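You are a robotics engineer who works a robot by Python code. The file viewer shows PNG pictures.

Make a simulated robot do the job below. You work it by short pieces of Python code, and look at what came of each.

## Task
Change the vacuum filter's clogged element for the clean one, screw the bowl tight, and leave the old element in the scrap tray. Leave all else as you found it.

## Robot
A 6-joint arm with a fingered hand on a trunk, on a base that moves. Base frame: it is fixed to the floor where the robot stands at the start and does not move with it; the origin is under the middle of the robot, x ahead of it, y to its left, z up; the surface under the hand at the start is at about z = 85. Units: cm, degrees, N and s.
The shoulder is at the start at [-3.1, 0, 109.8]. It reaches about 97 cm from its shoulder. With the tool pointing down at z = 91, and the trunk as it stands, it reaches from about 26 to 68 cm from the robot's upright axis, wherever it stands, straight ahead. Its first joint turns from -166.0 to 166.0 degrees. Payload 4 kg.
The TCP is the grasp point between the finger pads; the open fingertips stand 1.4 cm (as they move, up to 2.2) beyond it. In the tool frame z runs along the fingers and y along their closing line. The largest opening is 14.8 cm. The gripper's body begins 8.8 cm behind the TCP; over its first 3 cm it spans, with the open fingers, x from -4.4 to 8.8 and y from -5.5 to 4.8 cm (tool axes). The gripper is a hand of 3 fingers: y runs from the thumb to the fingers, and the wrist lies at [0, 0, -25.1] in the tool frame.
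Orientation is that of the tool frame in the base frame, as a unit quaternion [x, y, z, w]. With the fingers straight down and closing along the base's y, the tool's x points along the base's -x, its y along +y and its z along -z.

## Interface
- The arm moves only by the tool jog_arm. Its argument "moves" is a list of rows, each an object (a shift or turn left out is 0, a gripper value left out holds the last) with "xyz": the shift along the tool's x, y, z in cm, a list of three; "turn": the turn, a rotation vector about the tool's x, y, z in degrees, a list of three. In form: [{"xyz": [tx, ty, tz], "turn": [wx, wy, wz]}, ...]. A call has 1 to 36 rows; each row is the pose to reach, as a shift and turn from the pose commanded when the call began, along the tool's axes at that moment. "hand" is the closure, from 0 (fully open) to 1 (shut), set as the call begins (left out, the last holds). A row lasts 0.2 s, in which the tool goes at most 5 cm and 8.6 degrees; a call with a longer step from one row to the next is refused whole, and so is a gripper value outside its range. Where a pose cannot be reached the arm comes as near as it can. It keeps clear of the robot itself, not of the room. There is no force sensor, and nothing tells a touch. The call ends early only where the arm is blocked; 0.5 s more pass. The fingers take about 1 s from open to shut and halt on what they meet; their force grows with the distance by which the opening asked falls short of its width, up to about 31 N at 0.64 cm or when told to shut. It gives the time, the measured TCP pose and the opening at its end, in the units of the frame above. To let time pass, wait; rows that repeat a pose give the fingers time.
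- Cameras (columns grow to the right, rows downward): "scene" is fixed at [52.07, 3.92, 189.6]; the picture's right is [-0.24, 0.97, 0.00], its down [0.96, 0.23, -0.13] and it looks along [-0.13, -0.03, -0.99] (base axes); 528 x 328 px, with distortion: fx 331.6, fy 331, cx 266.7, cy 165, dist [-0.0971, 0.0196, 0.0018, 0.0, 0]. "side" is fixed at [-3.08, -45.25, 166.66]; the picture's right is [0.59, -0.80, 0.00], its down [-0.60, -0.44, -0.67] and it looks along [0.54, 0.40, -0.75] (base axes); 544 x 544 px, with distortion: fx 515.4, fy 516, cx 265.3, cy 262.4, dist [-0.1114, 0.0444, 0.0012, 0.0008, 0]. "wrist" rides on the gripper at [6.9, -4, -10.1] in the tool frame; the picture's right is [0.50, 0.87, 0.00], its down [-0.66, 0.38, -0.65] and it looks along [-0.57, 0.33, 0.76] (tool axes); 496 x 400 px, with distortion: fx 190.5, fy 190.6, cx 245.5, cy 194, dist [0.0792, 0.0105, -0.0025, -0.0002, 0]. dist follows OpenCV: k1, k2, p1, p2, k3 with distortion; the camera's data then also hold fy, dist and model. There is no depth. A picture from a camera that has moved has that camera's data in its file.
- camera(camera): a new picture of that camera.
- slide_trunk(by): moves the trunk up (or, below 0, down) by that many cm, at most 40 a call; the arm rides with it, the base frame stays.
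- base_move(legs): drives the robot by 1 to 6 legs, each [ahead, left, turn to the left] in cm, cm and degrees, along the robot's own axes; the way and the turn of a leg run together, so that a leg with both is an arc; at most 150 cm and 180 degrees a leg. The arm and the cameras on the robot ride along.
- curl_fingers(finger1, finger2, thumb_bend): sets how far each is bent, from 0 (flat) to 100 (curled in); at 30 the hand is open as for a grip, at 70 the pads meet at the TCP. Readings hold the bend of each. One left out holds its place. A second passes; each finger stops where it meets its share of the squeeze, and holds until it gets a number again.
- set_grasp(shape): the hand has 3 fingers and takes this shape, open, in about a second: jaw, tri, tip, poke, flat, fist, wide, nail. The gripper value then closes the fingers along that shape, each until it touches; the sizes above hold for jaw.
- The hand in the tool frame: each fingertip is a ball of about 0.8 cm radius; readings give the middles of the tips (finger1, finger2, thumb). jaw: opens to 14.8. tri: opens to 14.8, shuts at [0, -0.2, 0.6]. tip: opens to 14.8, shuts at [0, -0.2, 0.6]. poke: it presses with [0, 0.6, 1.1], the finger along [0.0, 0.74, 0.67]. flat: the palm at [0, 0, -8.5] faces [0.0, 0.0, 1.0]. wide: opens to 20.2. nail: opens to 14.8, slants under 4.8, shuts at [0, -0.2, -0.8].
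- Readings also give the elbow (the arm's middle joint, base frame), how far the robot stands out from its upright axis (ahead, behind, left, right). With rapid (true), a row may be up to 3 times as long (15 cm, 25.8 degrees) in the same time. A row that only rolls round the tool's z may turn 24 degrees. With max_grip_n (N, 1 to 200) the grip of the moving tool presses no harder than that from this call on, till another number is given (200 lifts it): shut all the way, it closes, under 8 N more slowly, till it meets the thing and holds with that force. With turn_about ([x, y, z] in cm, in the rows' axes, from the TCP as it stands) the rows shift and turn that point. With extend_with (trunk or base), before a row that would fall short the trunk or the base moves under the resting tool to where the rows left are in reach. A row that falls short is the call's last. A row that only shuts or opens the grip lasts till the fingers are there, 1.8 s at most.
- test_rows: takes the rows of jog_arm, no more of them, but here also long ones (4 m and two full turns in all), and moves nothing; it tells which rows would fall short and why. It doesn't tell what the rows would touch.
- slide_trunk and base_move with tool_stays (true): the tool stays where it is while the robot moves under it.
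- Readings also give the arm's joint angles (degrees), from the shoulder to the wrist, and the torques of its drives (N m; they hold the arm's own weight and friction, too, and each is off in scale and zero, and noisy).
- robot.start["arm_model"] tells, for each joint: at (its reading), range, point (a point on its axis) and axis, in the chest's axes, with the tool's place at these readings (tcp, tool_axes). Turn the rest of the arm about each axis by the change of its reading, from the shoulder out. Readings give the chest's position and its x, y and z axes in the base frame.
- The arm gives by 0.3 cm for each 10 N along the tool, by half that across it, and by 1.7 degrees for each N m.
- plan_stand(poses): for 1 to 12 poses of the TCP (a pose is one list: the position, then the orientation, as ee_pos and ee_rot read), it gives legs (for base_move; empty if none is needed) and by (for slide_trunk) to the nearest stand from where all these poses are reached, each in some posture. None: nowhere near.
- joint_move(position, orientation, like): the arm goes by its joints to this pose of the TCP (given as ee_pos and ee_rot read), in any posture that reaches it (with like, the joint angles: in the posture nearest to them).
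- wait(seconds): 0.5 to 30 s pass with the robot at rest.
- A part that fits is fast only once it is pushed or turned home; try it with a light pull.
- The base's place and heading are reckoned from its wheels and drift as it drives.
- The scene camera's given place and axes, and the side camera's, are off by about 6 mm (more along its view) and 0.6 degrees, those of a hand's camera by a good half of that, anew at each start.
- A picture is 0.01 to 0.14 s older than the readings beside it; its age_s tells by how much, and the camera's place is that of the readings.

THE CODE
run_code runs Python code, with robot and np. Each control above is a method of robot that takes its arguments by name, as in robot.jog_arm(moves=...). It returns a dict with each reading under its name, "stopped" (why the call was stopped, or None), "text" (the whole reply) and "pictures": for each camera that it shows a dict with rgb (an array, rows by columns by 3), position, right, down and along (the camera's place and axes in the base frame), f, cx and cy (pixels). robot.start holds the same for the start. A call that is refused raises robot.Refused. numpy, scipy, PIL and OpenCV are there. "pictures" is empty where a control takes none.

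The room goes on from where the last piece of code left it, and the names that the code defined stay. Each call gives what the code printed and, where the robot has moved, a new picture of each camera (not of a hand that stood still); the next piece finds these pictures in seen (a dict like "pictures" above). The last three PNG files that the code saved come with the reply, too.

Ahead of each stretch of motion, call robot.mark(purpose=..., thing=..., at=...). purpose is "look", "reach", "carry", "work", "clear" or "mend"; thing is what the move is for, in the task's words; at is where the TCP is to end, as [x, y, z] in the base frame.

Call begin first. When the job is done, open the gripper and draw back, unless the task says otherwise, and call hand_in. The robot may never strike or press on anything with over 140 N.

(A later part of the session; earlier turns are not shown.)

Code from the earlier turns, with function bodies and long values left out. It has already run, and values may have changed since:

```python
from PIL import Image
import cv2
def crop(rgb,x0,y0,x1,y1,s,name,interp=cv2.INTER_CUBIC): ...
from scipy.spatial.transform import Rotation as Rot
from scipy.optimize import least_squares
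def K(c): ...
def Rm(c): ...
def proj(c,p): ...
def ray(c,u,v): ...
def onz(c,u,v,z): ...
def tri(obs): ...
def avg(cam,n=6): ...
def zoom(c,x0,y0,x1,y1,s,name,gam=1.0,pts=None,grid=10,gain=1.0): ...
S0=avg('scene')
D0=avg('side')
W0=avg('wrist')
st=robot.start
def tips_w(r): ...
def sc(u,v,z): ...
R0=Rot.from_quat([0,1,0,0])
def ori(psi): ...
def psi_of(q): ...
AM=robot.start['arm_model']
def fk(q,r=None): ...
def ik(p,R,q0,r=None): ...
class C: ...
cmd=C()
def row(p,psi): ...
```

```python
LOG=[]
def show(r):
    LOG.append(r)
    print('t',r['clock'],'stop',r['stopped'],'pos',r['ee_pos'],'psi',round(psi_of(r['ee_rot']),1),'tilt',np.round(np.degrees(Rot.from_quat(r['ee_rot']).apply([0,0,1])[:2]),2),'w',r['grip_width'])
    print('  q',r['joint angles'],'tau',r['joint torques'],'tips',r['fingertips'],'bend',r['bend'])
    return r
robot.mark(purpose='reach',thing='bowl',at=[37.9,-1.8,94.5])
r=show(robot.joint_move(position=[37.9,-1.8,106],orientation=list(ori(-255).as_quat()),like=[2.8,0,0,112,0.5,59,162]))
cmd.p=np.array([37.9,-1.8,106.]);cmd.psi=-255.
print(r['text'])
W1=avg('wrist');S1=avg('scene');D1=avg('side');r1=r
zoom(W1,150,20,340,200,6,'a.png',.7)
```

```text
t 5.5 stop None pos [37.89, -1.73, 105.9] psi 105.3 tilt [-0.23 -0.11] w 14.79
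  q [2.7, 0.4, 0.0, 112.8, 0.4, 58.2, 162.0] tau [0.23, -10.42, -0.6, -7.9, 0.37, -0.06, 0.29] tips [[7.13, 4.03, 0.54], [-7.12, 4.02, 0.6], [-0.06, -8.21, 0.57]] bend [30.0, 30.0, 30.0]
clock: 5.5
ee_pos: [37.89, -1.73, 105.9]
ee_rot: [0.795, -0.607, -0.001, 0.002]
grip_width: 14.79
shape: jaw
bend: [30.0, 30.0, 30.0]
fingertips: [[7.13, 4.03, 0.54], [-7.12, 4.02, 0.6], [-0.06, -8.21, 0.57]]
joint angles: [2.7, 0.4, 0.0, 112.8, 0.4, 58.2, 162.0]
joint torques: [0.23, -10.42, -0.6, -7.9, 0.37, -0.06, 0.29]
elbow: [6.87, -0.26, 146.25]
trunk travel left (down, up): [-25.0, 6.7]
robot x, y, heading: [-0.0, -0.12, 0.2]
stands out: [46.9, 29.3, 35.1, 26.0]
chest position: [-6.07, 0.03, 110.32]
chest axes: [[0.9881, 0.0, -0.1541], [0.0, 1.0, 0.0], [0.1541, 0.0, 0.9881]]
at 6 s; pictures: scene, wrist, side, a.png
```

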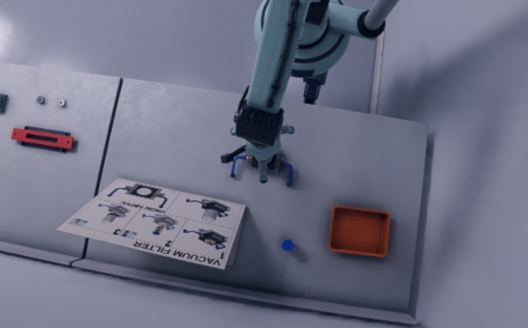

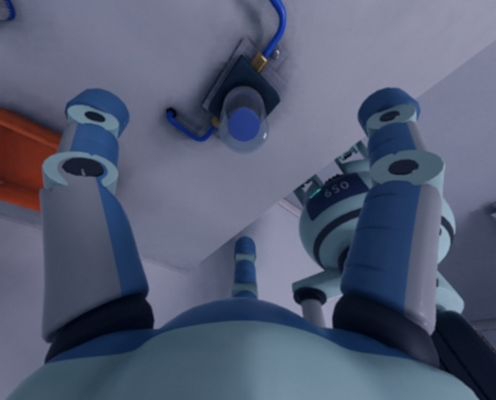

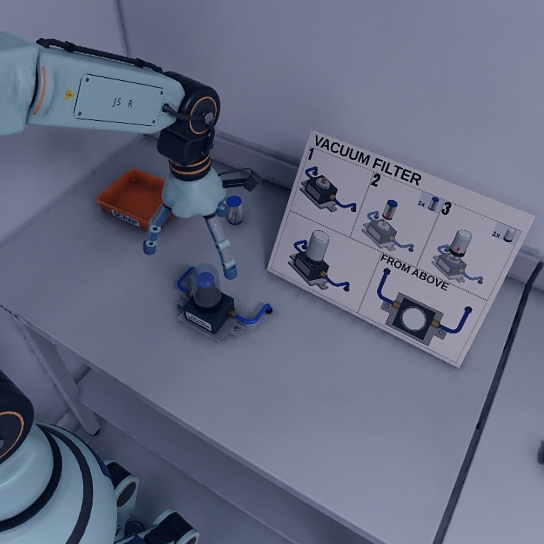

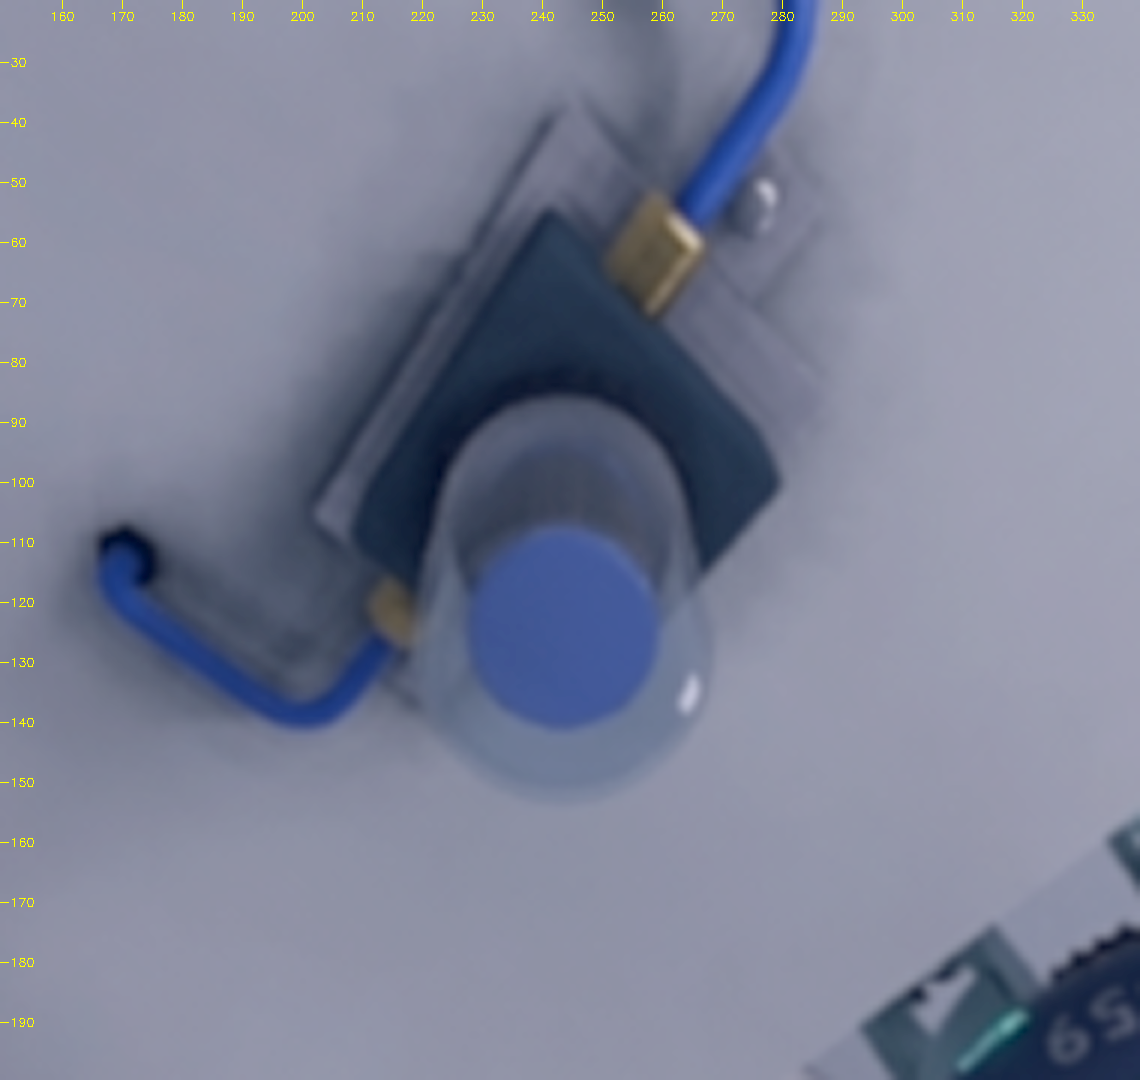

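```python
print('old top',tri([(D0,204.8,280.0),(W1,243.4,124.2)]))
print('old top',tri([(D0,204.8,280.0),(W1,243.4,124.2),(S0,259.2,155)]))
print('screw',tri([(D0,236.2,328.2),(W1,275.5,54),(W0,342,135.5)]))
print('screw',tri([(W1,275.5,54),(W0,342,135.5)]))
print('pipe foot L',tri([(W1,170.8,112.5),(W0,368.5,185)]))
for z in (95.5,96,96.5): print(onz(W1,243.4,124.2,z))
src=np.float32([[311,130],[535,216],[459,367],[267,269]]);dst=np.float32([[0,0],[1300,0],[1300,950],[0,950]])
im=cv2.warpPerspective(D1['rgb'],cv2.getPerspectiveTransform(src,dst),(1300,950),flags=cv2.INTER_CUBIC)
Image.fromarray((255*np.clip(im/170.,0,1)**.8).astype(np.uint8)).save('a.png')
def circ(c,r,z,n=60): 
    a=np.linspace(0,2*np.pi,n,endpoint=False); return np.c_[c[0]+r*np.cos(a),c[1]+r*np.sin(a),np.full(n,z)]
cF=(37.9,-1.7)
pts=np.vstack([circ(cF,1.7,96),circ(cF,2.5,97.4),circ(cF,2.7,90.6),circ(cF,2.7,89.3)])
zoom(W1,190,60,300,170,9,'b.png',.7,pts=proj(W1,pts))
zoom(D0,175,250,245,330,12,'c.png',.7,pts=proj(D0,pts))
```

```text
old top (array([38.00192167, -1.62979431, 95.84831029]), [array([0.9, 0.4]), array([-0.6,  1.6])])
old top (array([37.96422979, -1.69243494, 95.94226492]), [array([1. , 0.3]), array([0.1, 1.8]), array([0.1, 0.2])])
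screw (array([38.38138277, -7.87403537, 85.33985045]), [array([0.5, 1.5]), array([0.2, 0.9]), array([0.1, 1.6])])
screw (array([38.30340285, -7.88079903, 84.86860311]), [array([0.2, 0.9]), array([-0.5,  0.3])])
pipe foot L (array([44.2255392 ,  8.3153018 , 84.31213605]), [array([0. , 0.1]), array([-0.1,  0. ])])
[37.98369508 -1.69688507 95.5       ]
[38.1172468  -1.83547112 96.        ]
[38.25079853 -1.97405717 96.5       ]
at 6 s; pictures: a.png, b.png, c.png
```

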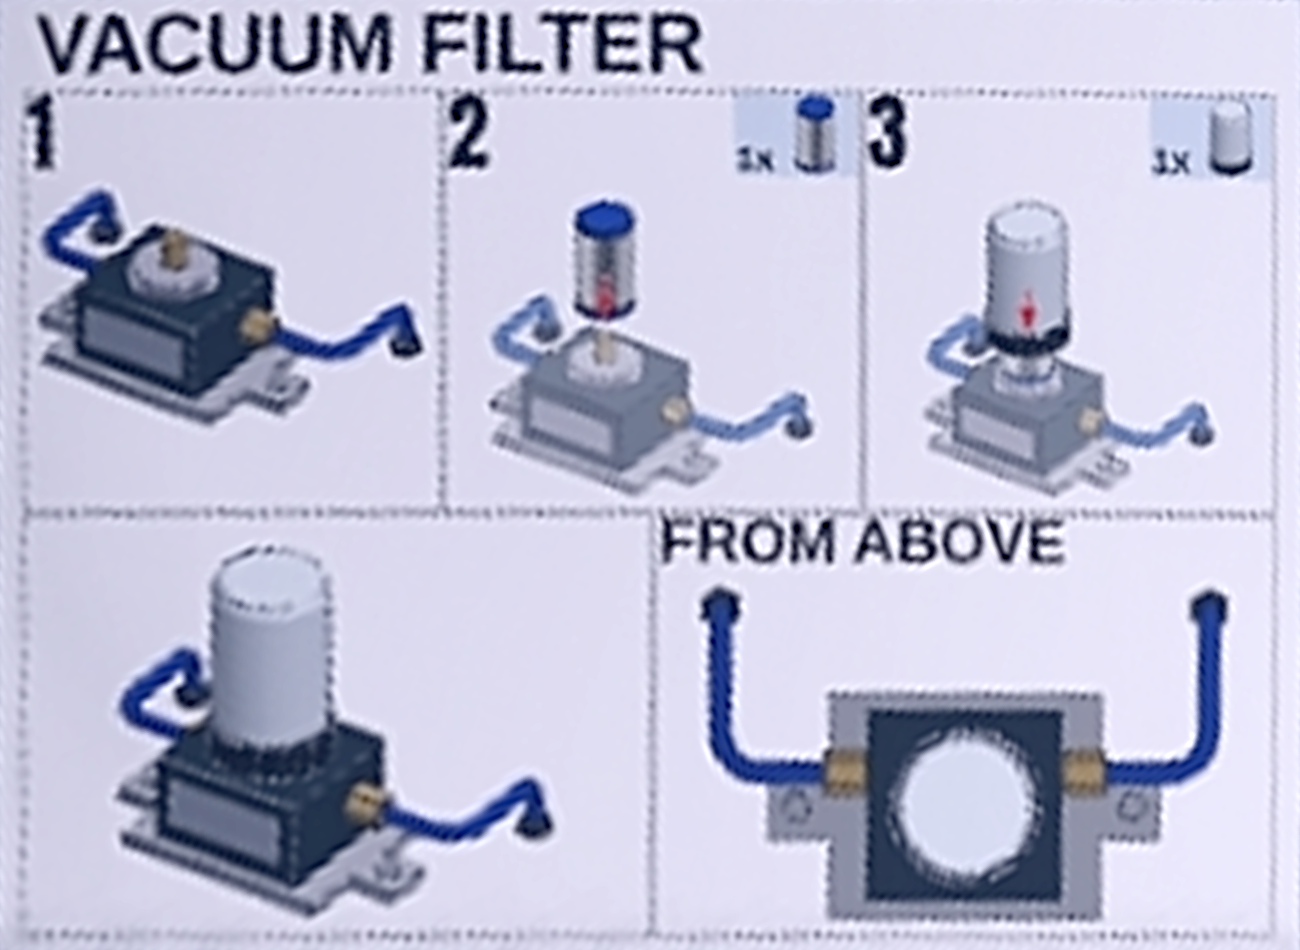

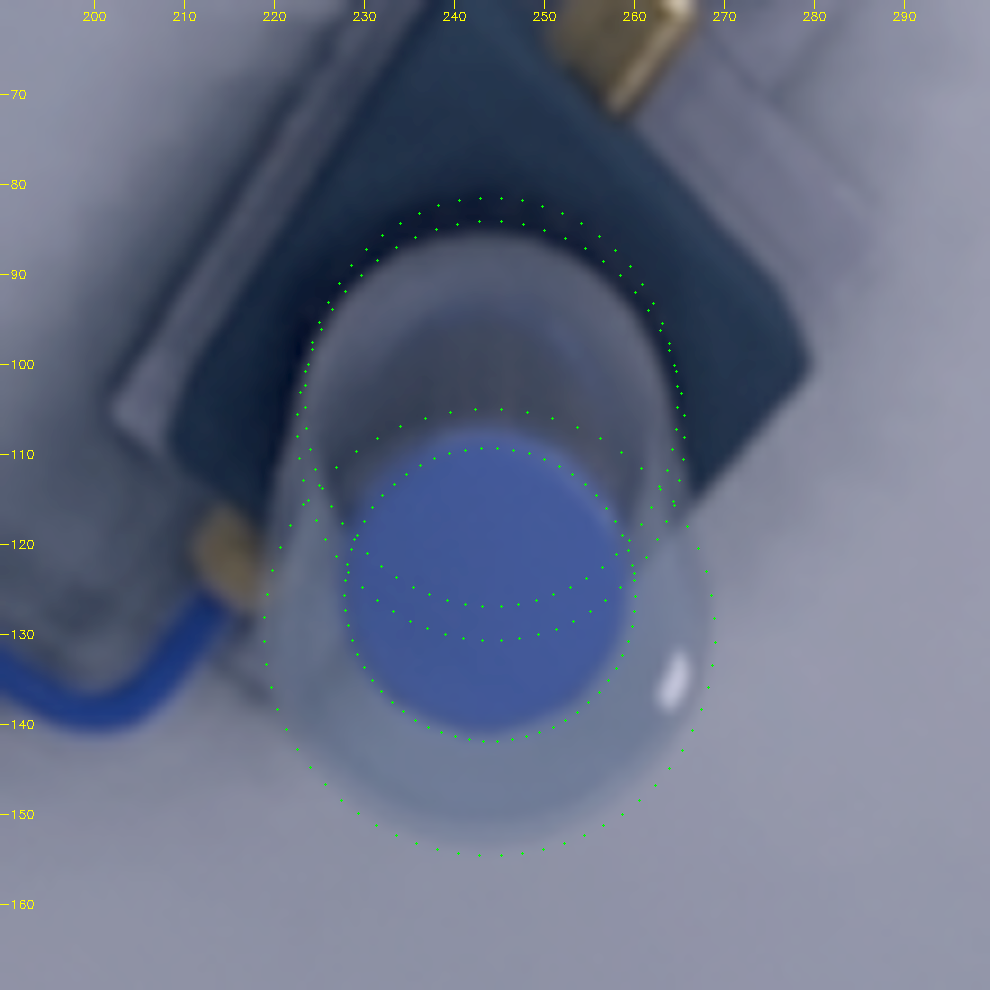

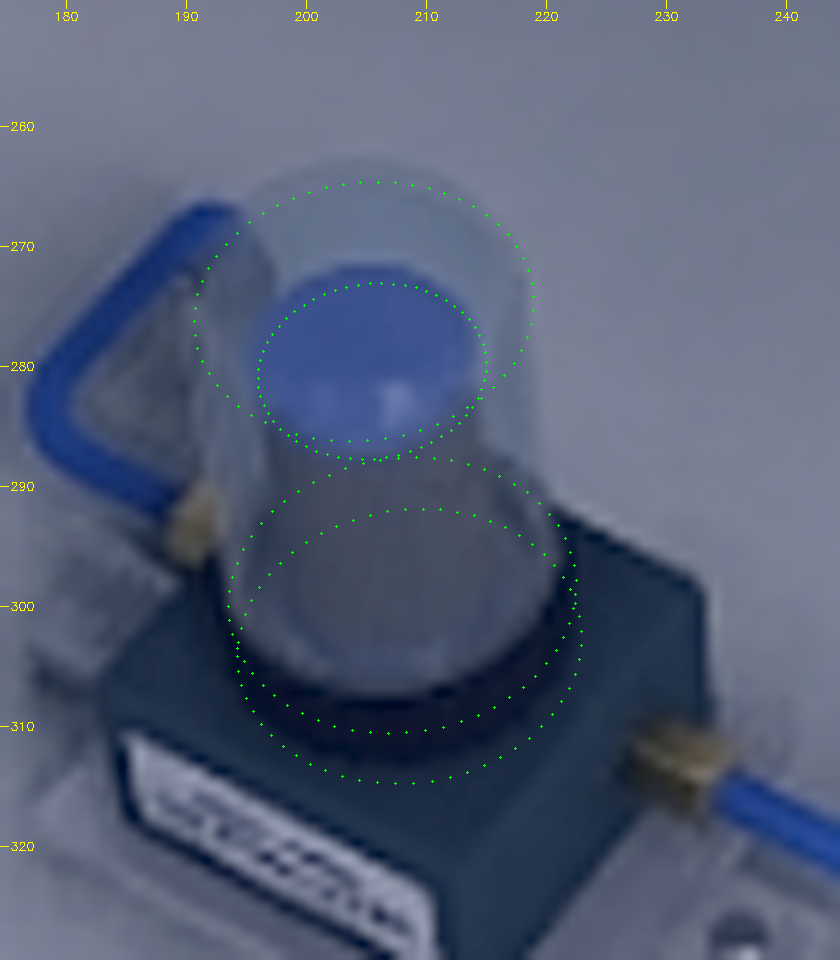

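```python
def jog(poses,**kw):
    rows=[row(p,psi) for p,psi in poses]
    r=robot.jog_arm(moves=rows,**kw)
    cmd.p=np.array(poses[-1][0],float);cmd.psi=float(poses[-1][1])
    return show(r)
def ease(n):
    t=np.arange(1,n+1)/n; return t*t*(3-2*t)
def line(p1,psi1=None,n=5,p0=None,psi0=None,smooth=True):
    p0=cmd.p if p0 is None else np.array(p0,float);psi0=cmd.psi if psi0 is None else psi0
    psi1=psi0 if psi1 is None else psi1
    s=ease(n) if smooth else np.arange(1,n+1)/n
    return [(p0+(np.array(p1,float)-p0)*a,psi0+(psi1-psi0)*a) for a in s]
def centre(r):
    t=np.array(r['fingertips']);A=2*(t[1:,:2]-t[0,:2]);b=(t[1:,:2]**2).sum(1)-(t[0,:2]**2).sum()
    c=np.linalg.solve(A,b);rad=np.linalg.norm(t[0,:2]-c)
    w=np.array(r['ee_pos'])+Rot.from_quat(r['ee_rot']).apply([c[0],c[1],t[:,2].mean()])
    print('  centre tool',c.round(2),'rad',round(rad,2),'world',w.round(2)); return w
r=jog(line([38.0,-1.72,94.1],n=7),hand=0.35)
W2=avg('wrist');r2=r
zoom(W2,130,70,360,300,5,'a.png',.7,pts=proj(W2,np.vstack([circ((38,-1.7),1.7,96),circ((38,-1.7),2.5,97.4),circ((38,-1.7),2.7,89.4)])))
```

```text
t 7.4 stop None pos [37.89, -1.85, 94.06] psi 105.3 tilt [-0.23 -0.11] w 9.52
  q [2.6, 11.4, 0.0, 120.8, 0.5, 39.1, 161.8] tau [-0.45, -12.62, -0.73, -6.72, 0.21, -0.03, 0.34] tips [[4.81, 2.78, 0.64], [-4.81, 2.77, 0.65], [-0.04, -5.59, 0.56]] bend [44.0, 44.0, 45.0]
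at 7 s; pictures: scene, wrist, side, a.png
```

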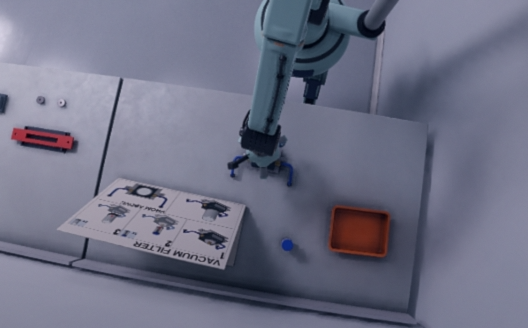

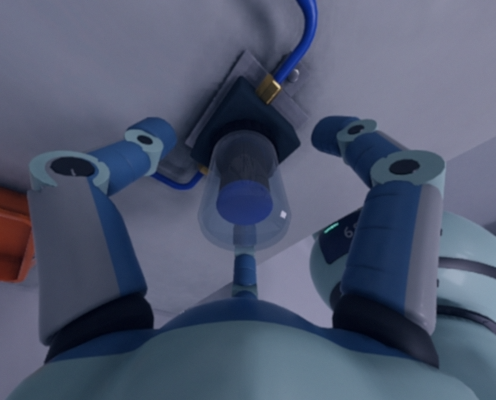

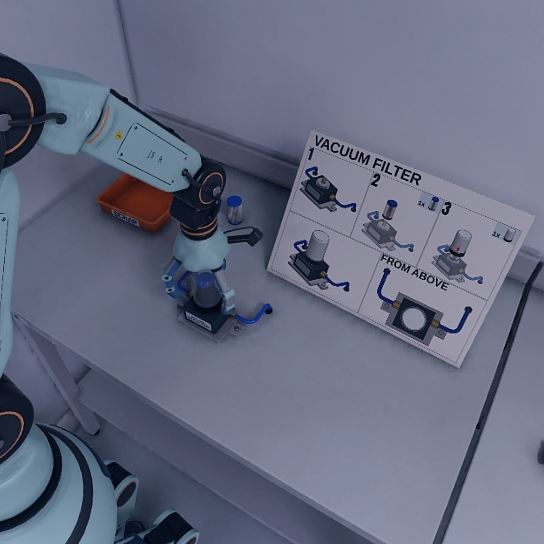

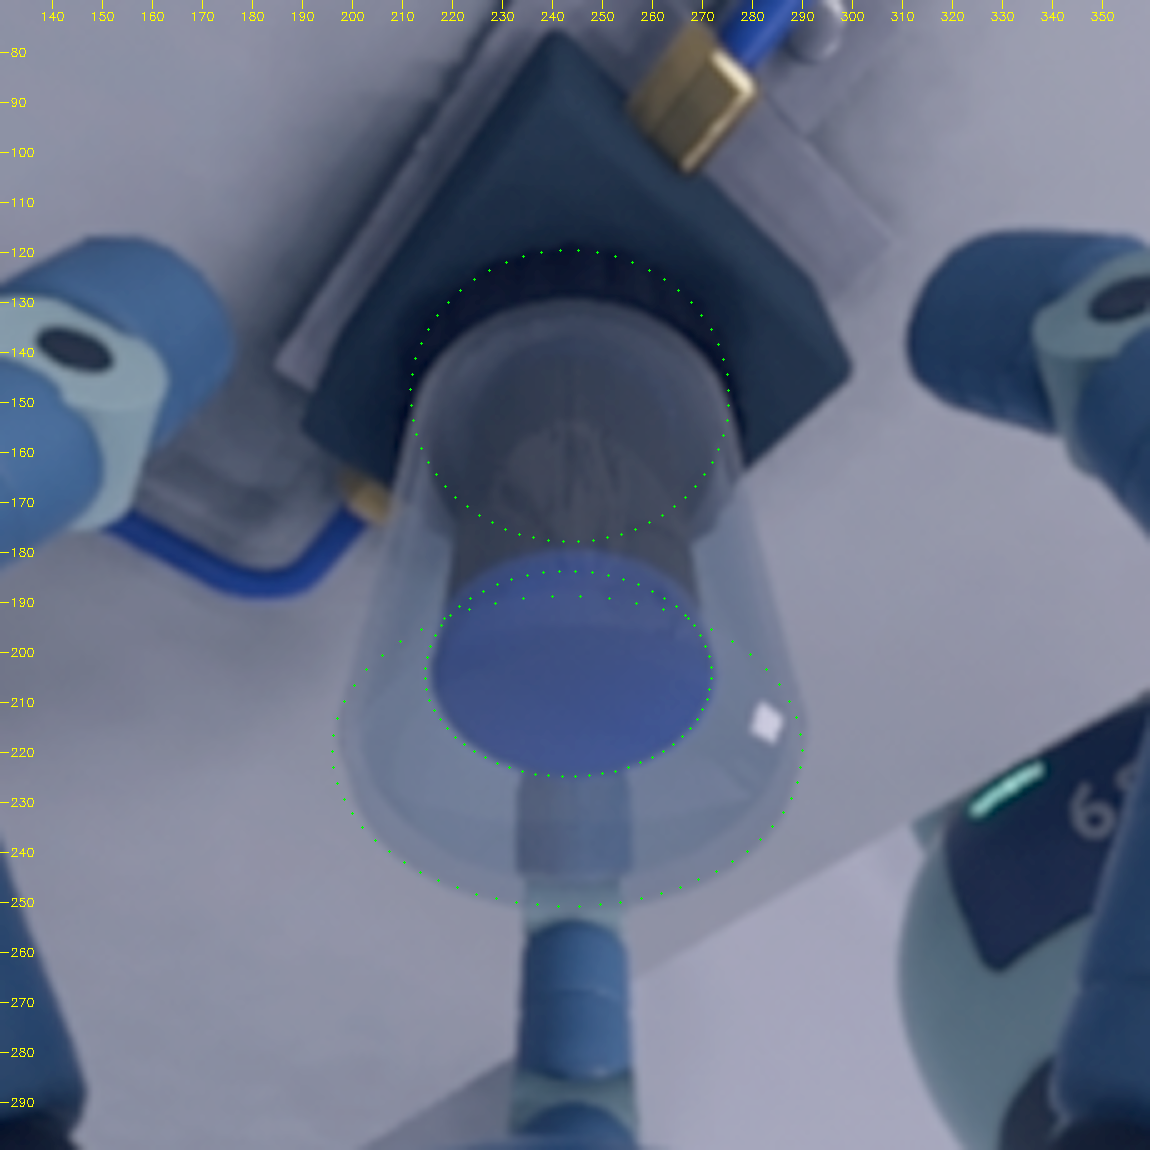

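```python
r=jog([(cmd.p,cmd.psi)],hand=1.0)
centre(r); r3=r
W3=avg('wrist')
zoom(W3,130,70,360,300,5,'a.png',.7)
```

```text
t 9.7 stop None pos [37.87, -1.87, 94.05] psi 105.4 tilt [-0.23 -0.11] w 4.58
  q [2.6, 11.4, 0.0, 120.9, 0.5, 39.1, 161.8] tau [-0.37, -12.91, -0.71, -6.18, 0.27, 0.14, 0.29] tips [[2.52, 1.4, 0.5], [-2.77, 1.63, 0.64], [0.06, -3.02, 0.42]] bend [59.0, 57.0, 58.0]
  centre tool [-0.19  0.01] rad 3.04 world [37.8  -1.69 93.53]
at 10 s; pictures: scene, wrist, side, a.png
```

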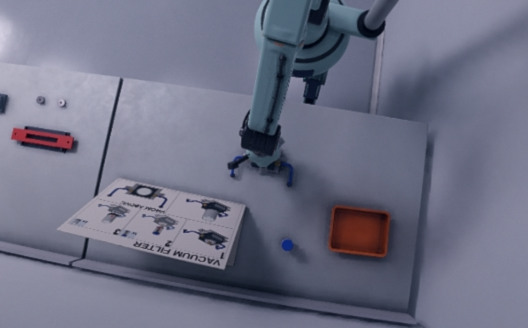

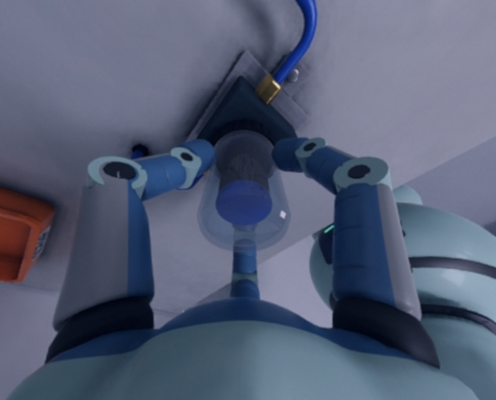

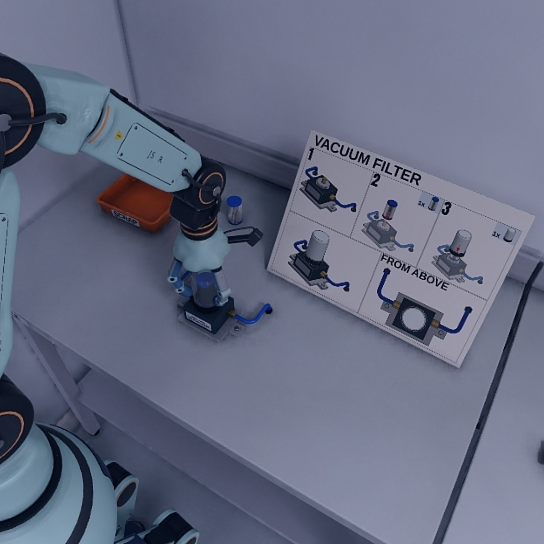

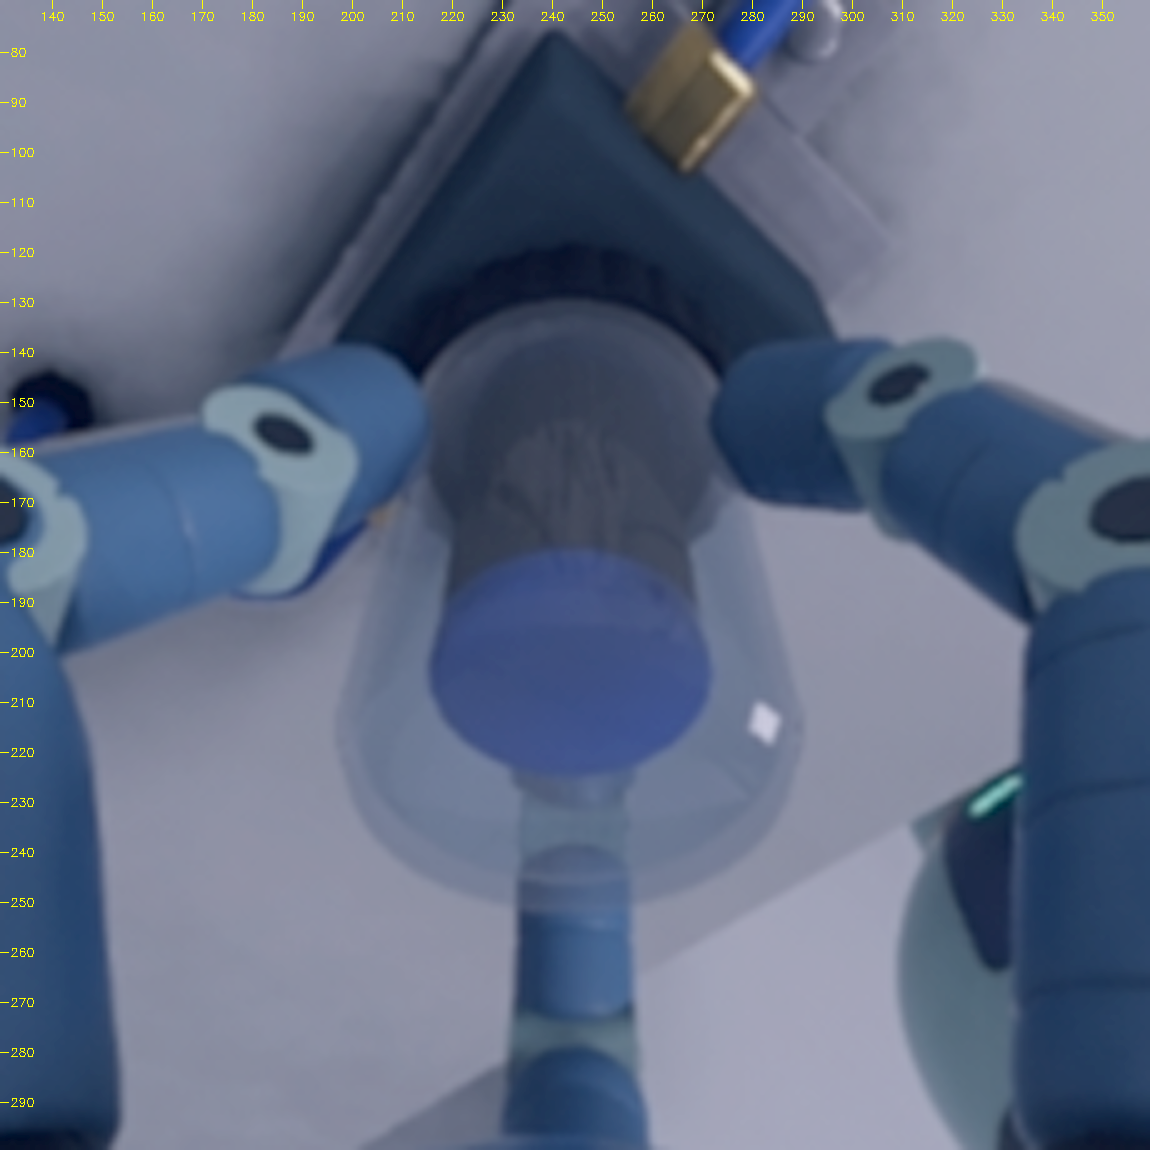

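```python
def twist(dpsi,dz,off,step=8.4,ramp=True):
    off=np.array([off[0],off[1],0.]);c=cmd.p+ori(cmd.psi).apply(off)
    n=int(np.ceil(abs(dpsi)/step))+(1 if ramp else 0)
    w=np.ones(n)
    if ramp: w[0]=w[-1]=.5
    s=np.cumsum(w)/w.sum()
    return [(c-ori(cmd.psi+dpsi*a).apply(off)+[0,0,dz*a],cmd.psi+dpsi*a) for a in s]
robot.mark(purpose='work',thing='bowl',at=[37.9,-1.7,94.3])
off=(-0.17,0.01)
r=jog(twist(120,0.12,off)); centre(r); r4=r
W4=avg('wrist');D4=avg('side')
zoom(W4,130,70,360,300,5,'a.png',.7)
zoom(D4,165,250,285,350,9,'b.png',.7)
```

```text
t 13.3 stop None pos [37.87, -1.47, 94.16] psi -134.8 tilt [-0.02 -0.26] w 4.47
  q [2.1, 11.2, 0.0, 121.2, 0.3, 38.7, 42.5] tau [-0.15, -14.39, -0.67, -8.4, 0.46, -0.63, 0.25] tips [[2.52, 1.4, 0.5], [-2.74, 1.57, 0.58], [-0.03, -2.78, 0.49]] bend [59.0, 58.0, 58.0]
  centre tool [-0.15  0.16] rad 2.95 world [37.88 -1.7  93.64]
at 13 s; pictures: scene, wrist, side, a.png, b.png
```

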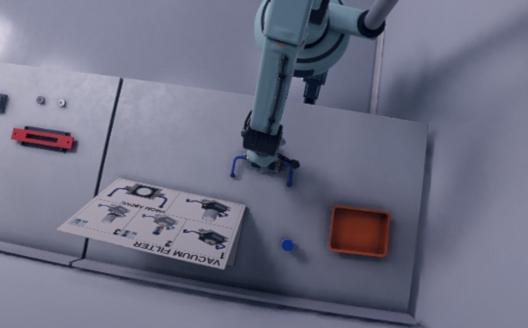

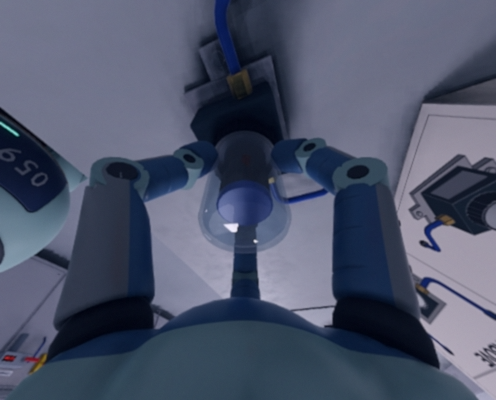

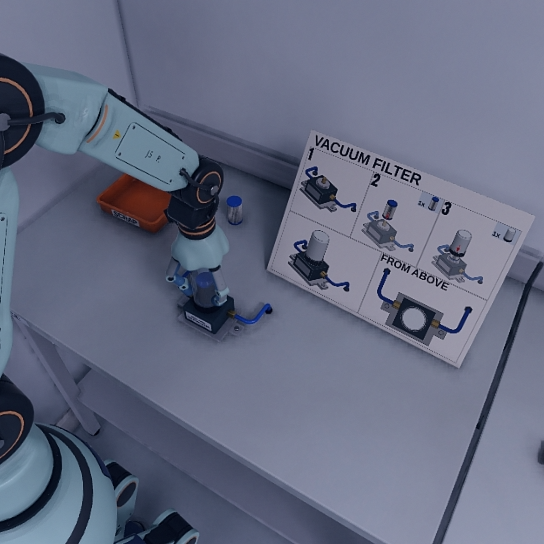

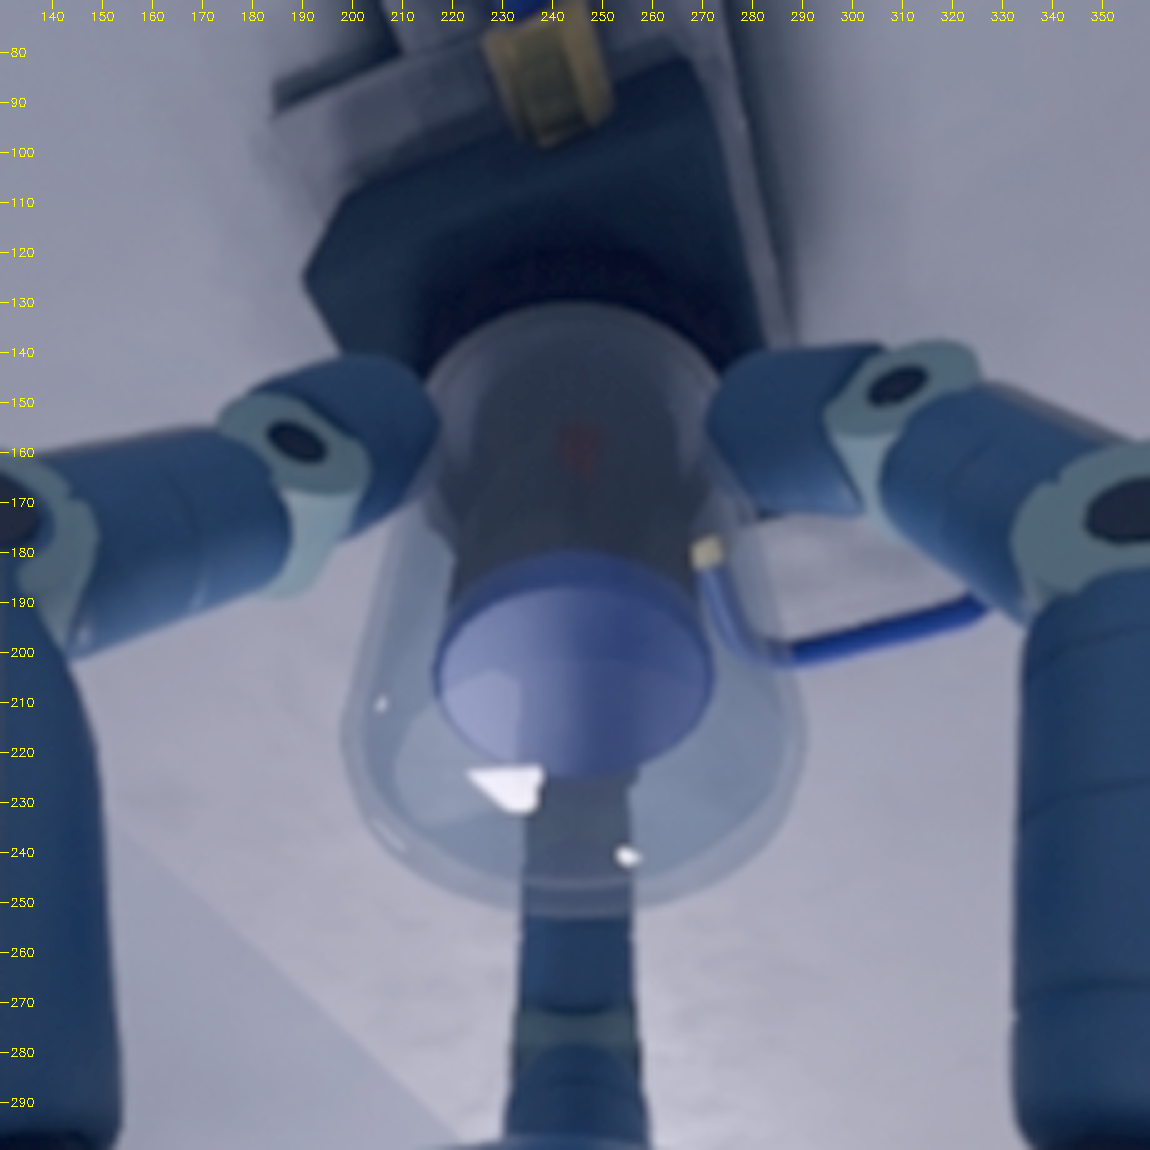

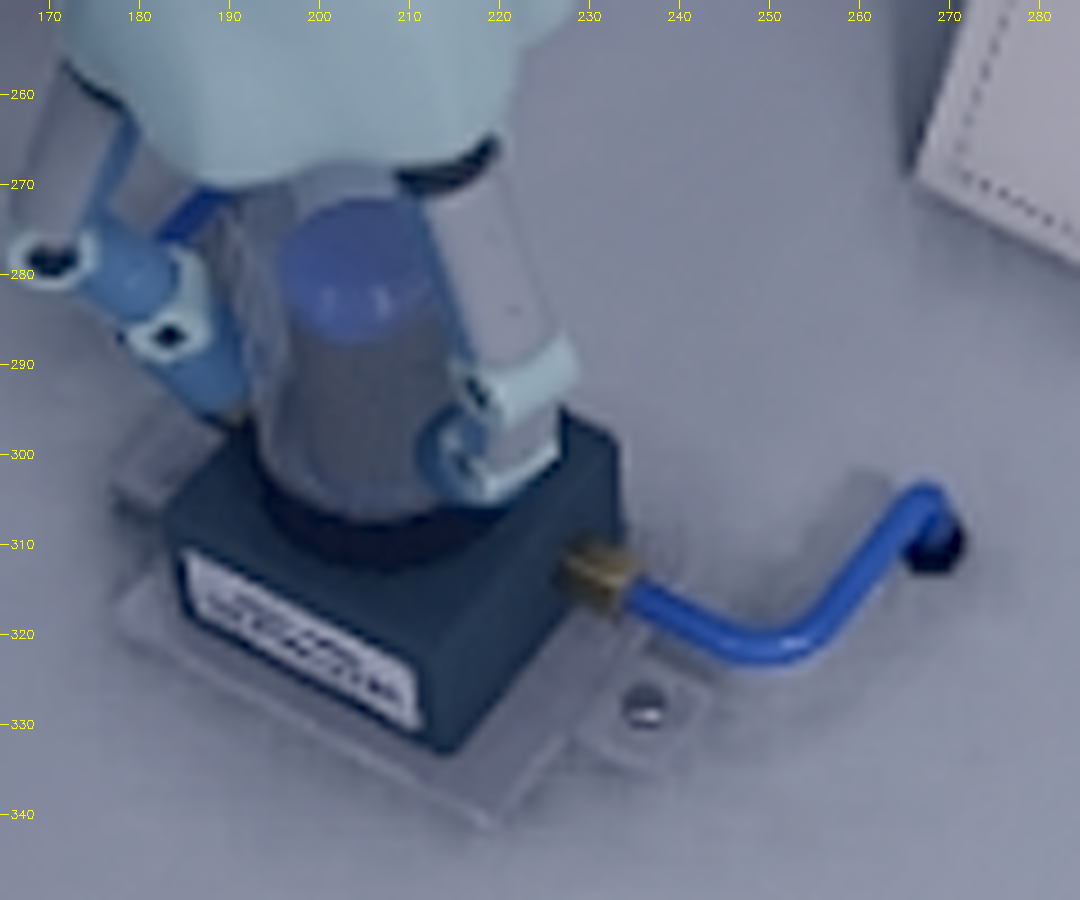

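```python
r=jog(twist(205,0.33,(-0.15,0.1))); centre(r); r5=r
W5=avg('wrist');D5=avg('side')
zoom(W5,130,70,360,300,5,'a.png',.7)
zoom(D5,165,250,285,350,9,'b.png',.7)
print(cmd.p,cmd.psi)
```

```text
t 18.8 stop None pos [37.85, -1.8, 94.22] psi 70.5 tilt [-0.19 -0.13] w 4.46
  q [2.5, 11.1, 0.0, 120.9, 0.3, 39.3, -163.0] tau [-2.1, -17.34, -0.97, -10.49, 0.85, -0.52, 0.24] tips [[2.5, 1.49, 0.48], [-2.67, 1.6, 0.52], [-0.03, -2.78, 0.49]] bend [59.0, 58.0, 58.0]
  centre tool [-0.11  0.15] rad 2.94 world [37.74 -1.64 93.72]
[38.06678949 -1.78303418 94.55      ] 70.0
at 19 s; pictures: scene, wrist, side, a.png, b.png
```

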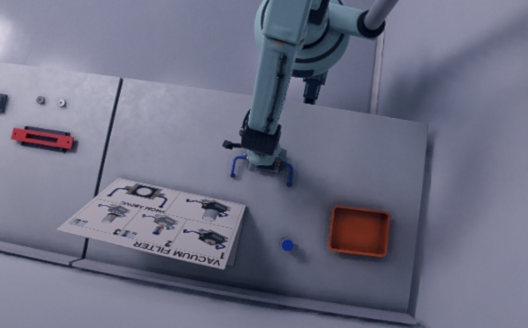

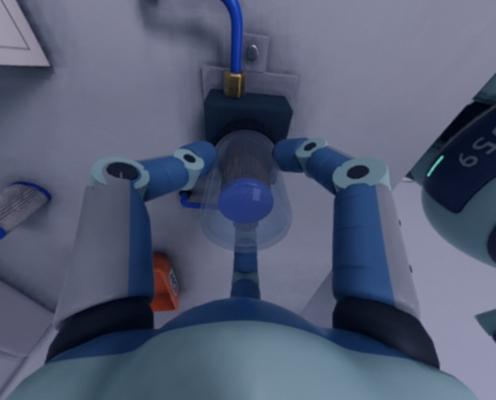

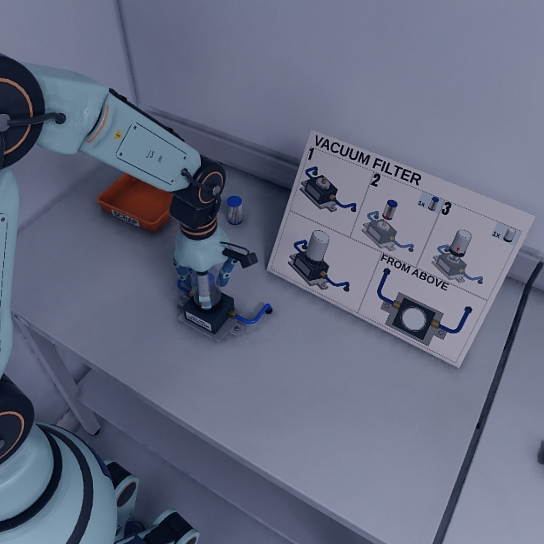

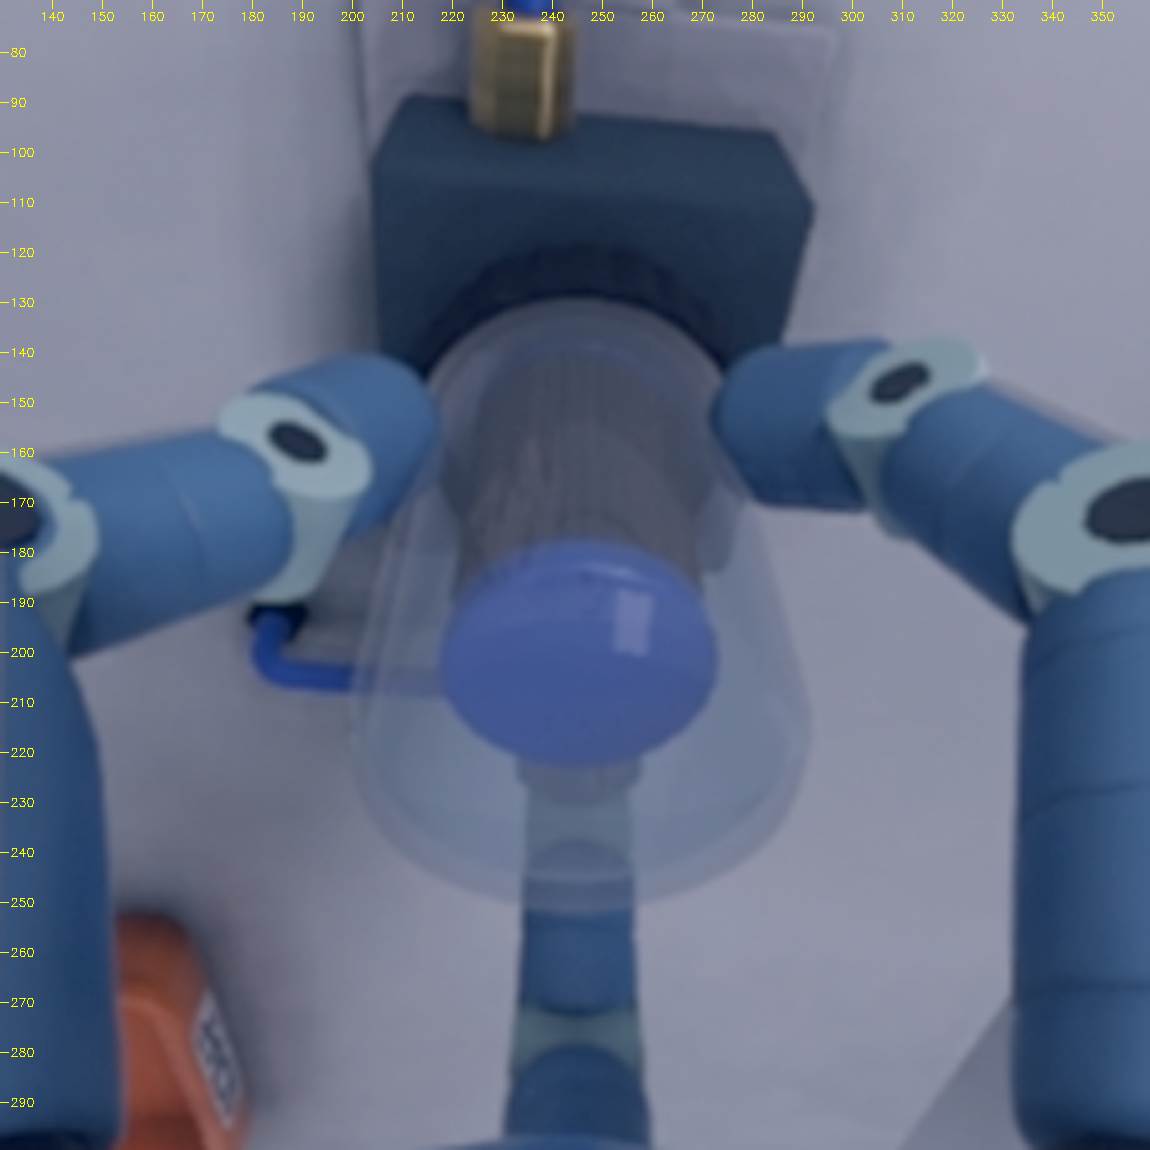

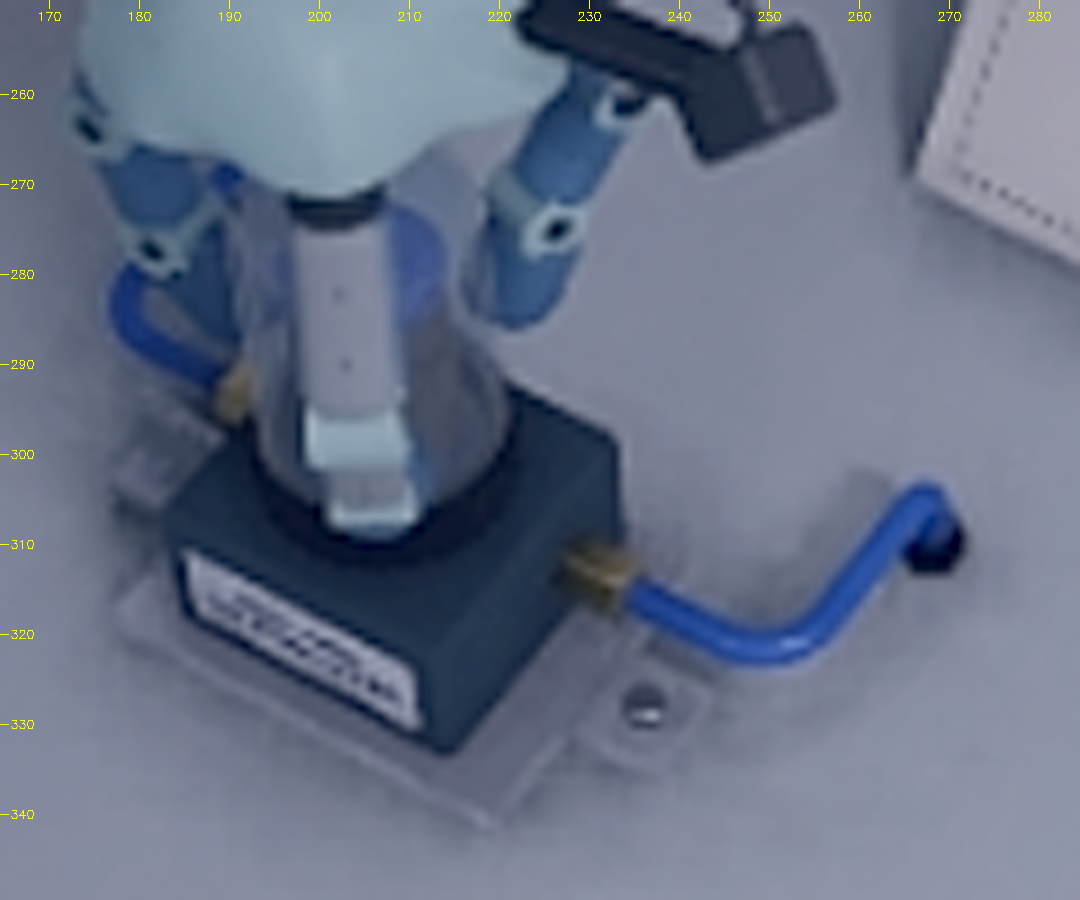

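```python
def roll(p,dpsi,step=23.5,psi0=None):
    psi0=cmd.psi if psi0 is None else psi0
    n=int(np.ceil(abs(dpsi)/step))+1
    w=np.ones(n);w[0]=w[-1]=.5;s=np.cumsum(w)/w.sum()
    return [(np.array(p,float),psi0+dpsi*a) for a in s]
pc=np.array([37.94,-1.6,94.27])
robot.mark(purpose='reach',thing='bowl',at=[37.9,-1.7,94.25])
r=jog([(pc,cmd.psi),(pc,cmd.psi)]+roll(pc,-327),hand=0.5)
r6=r;W6=avg('wrist')
r=jog([(cmd.p,cmd.psi)],hand=1.0); centre(r); r7=r
```

```text
t 22.8 stop None pos [38.06, -1.57, 94.24] psi 102.9 tilt [ 0.09 -0.07] w 7.45
  q [2.3, 11.1, 0.0, 120.9, 0.5, 39.1, 164.5] tau [-0.84, -12.18, -0.76, -6.68, 0.2, 0.12, 0.33] tips [[3.88, 2.37, 0.54], [-3.97, 2.32, 0.59], [-0.03, -4.52, 0.66]] bend [50.0, 50.0, 50.0]
t 24.9 stop None pos [38.02, -1.66, 94.17] psi 103.0 tilt [ 0.09 -0.07] w 4.53
  q [2.3, 11.1, 0.0, 121.0, 0.5, 39.0, 164.3] tau [0.52, -14.76, -0.74, -6.74, 0.25, 0.51, 0.29] tips [[2.67, 1.55, 0.52], [-2.63, 1.5, 0.56], [0.02, -2.76, 0.45]] bend [58.0, 58.0, 58.0]
  centre tool [0.03 0.2 ] rad 2.96 world [37.83 -1.74 93.66]
at 25 s; pictures: scene, wrist, side
```

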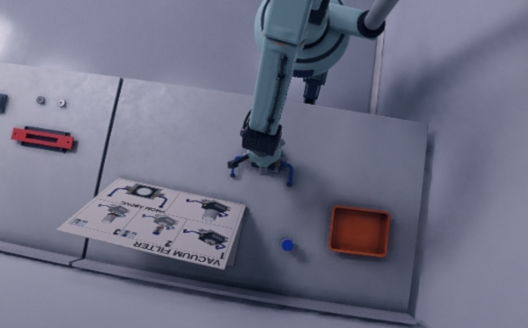

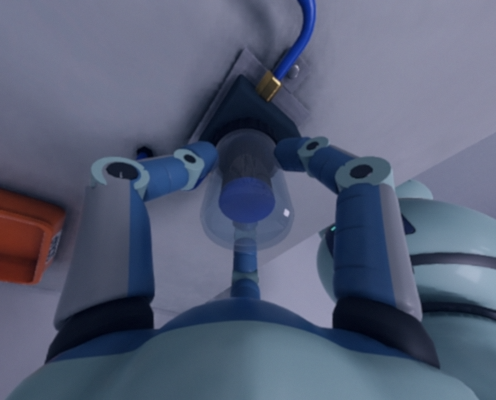

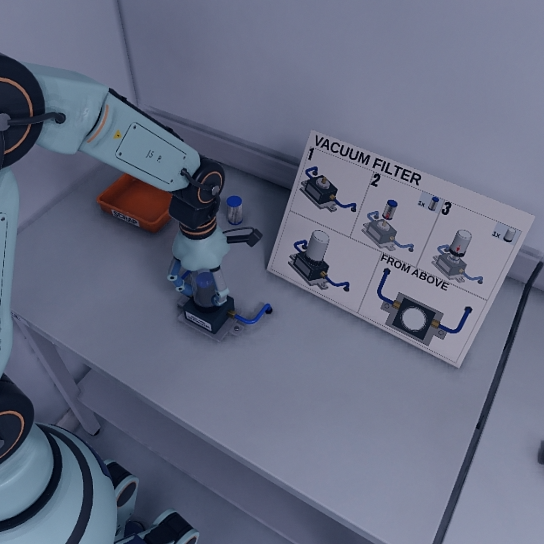

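```python
robot.mark(purpose='work',thing='bowl',at=[37.9,-1.7,94.6])
cmd_save=cmd.p.copy()
poses=twist(165,0.1,(0.0,0.18))
poses=[(p+np.array([-0.04,-0.07,0.15])*min(1,(i+1)/3),s) for i,(p,s) in enumerate(poses)]
r=jog(poses); centre(r); r8=r; print(cmd.p,cmd.psi)
W8=avg('wrist');D8=avg('side')
zoom(W8,130,70,360,300,5,'a.png',.7)
zoom(D8,165,250,285,350,9,'b.png',.7)
```

```text
t 29.5 stop None pos [37.65, -1.78, 94.35] psi -92.1 tilt [0.17 0.16] w 4.47
  q [2.5, 10.4, 0.0, 121.9, 0.8, 38.6, -1.0] tau [0.36, -14.8, -0.9, -5.51, 0.18, 1.53, 0.25] tips [[2.6, 1.63, 0.48], [-2.6, 1.59, 0.49], [0.01, -2.72, 0.51]] bend [58.0, 58.0, 58.0]
  centre tool [0.01 0.23] rad 2.95 world [37.88 -1.78 93.86]
[37.54472304 -1.70420928 94.52      ] -92.0
at 29 s; pictures: scene, wrist, side, a.png, b.png
```

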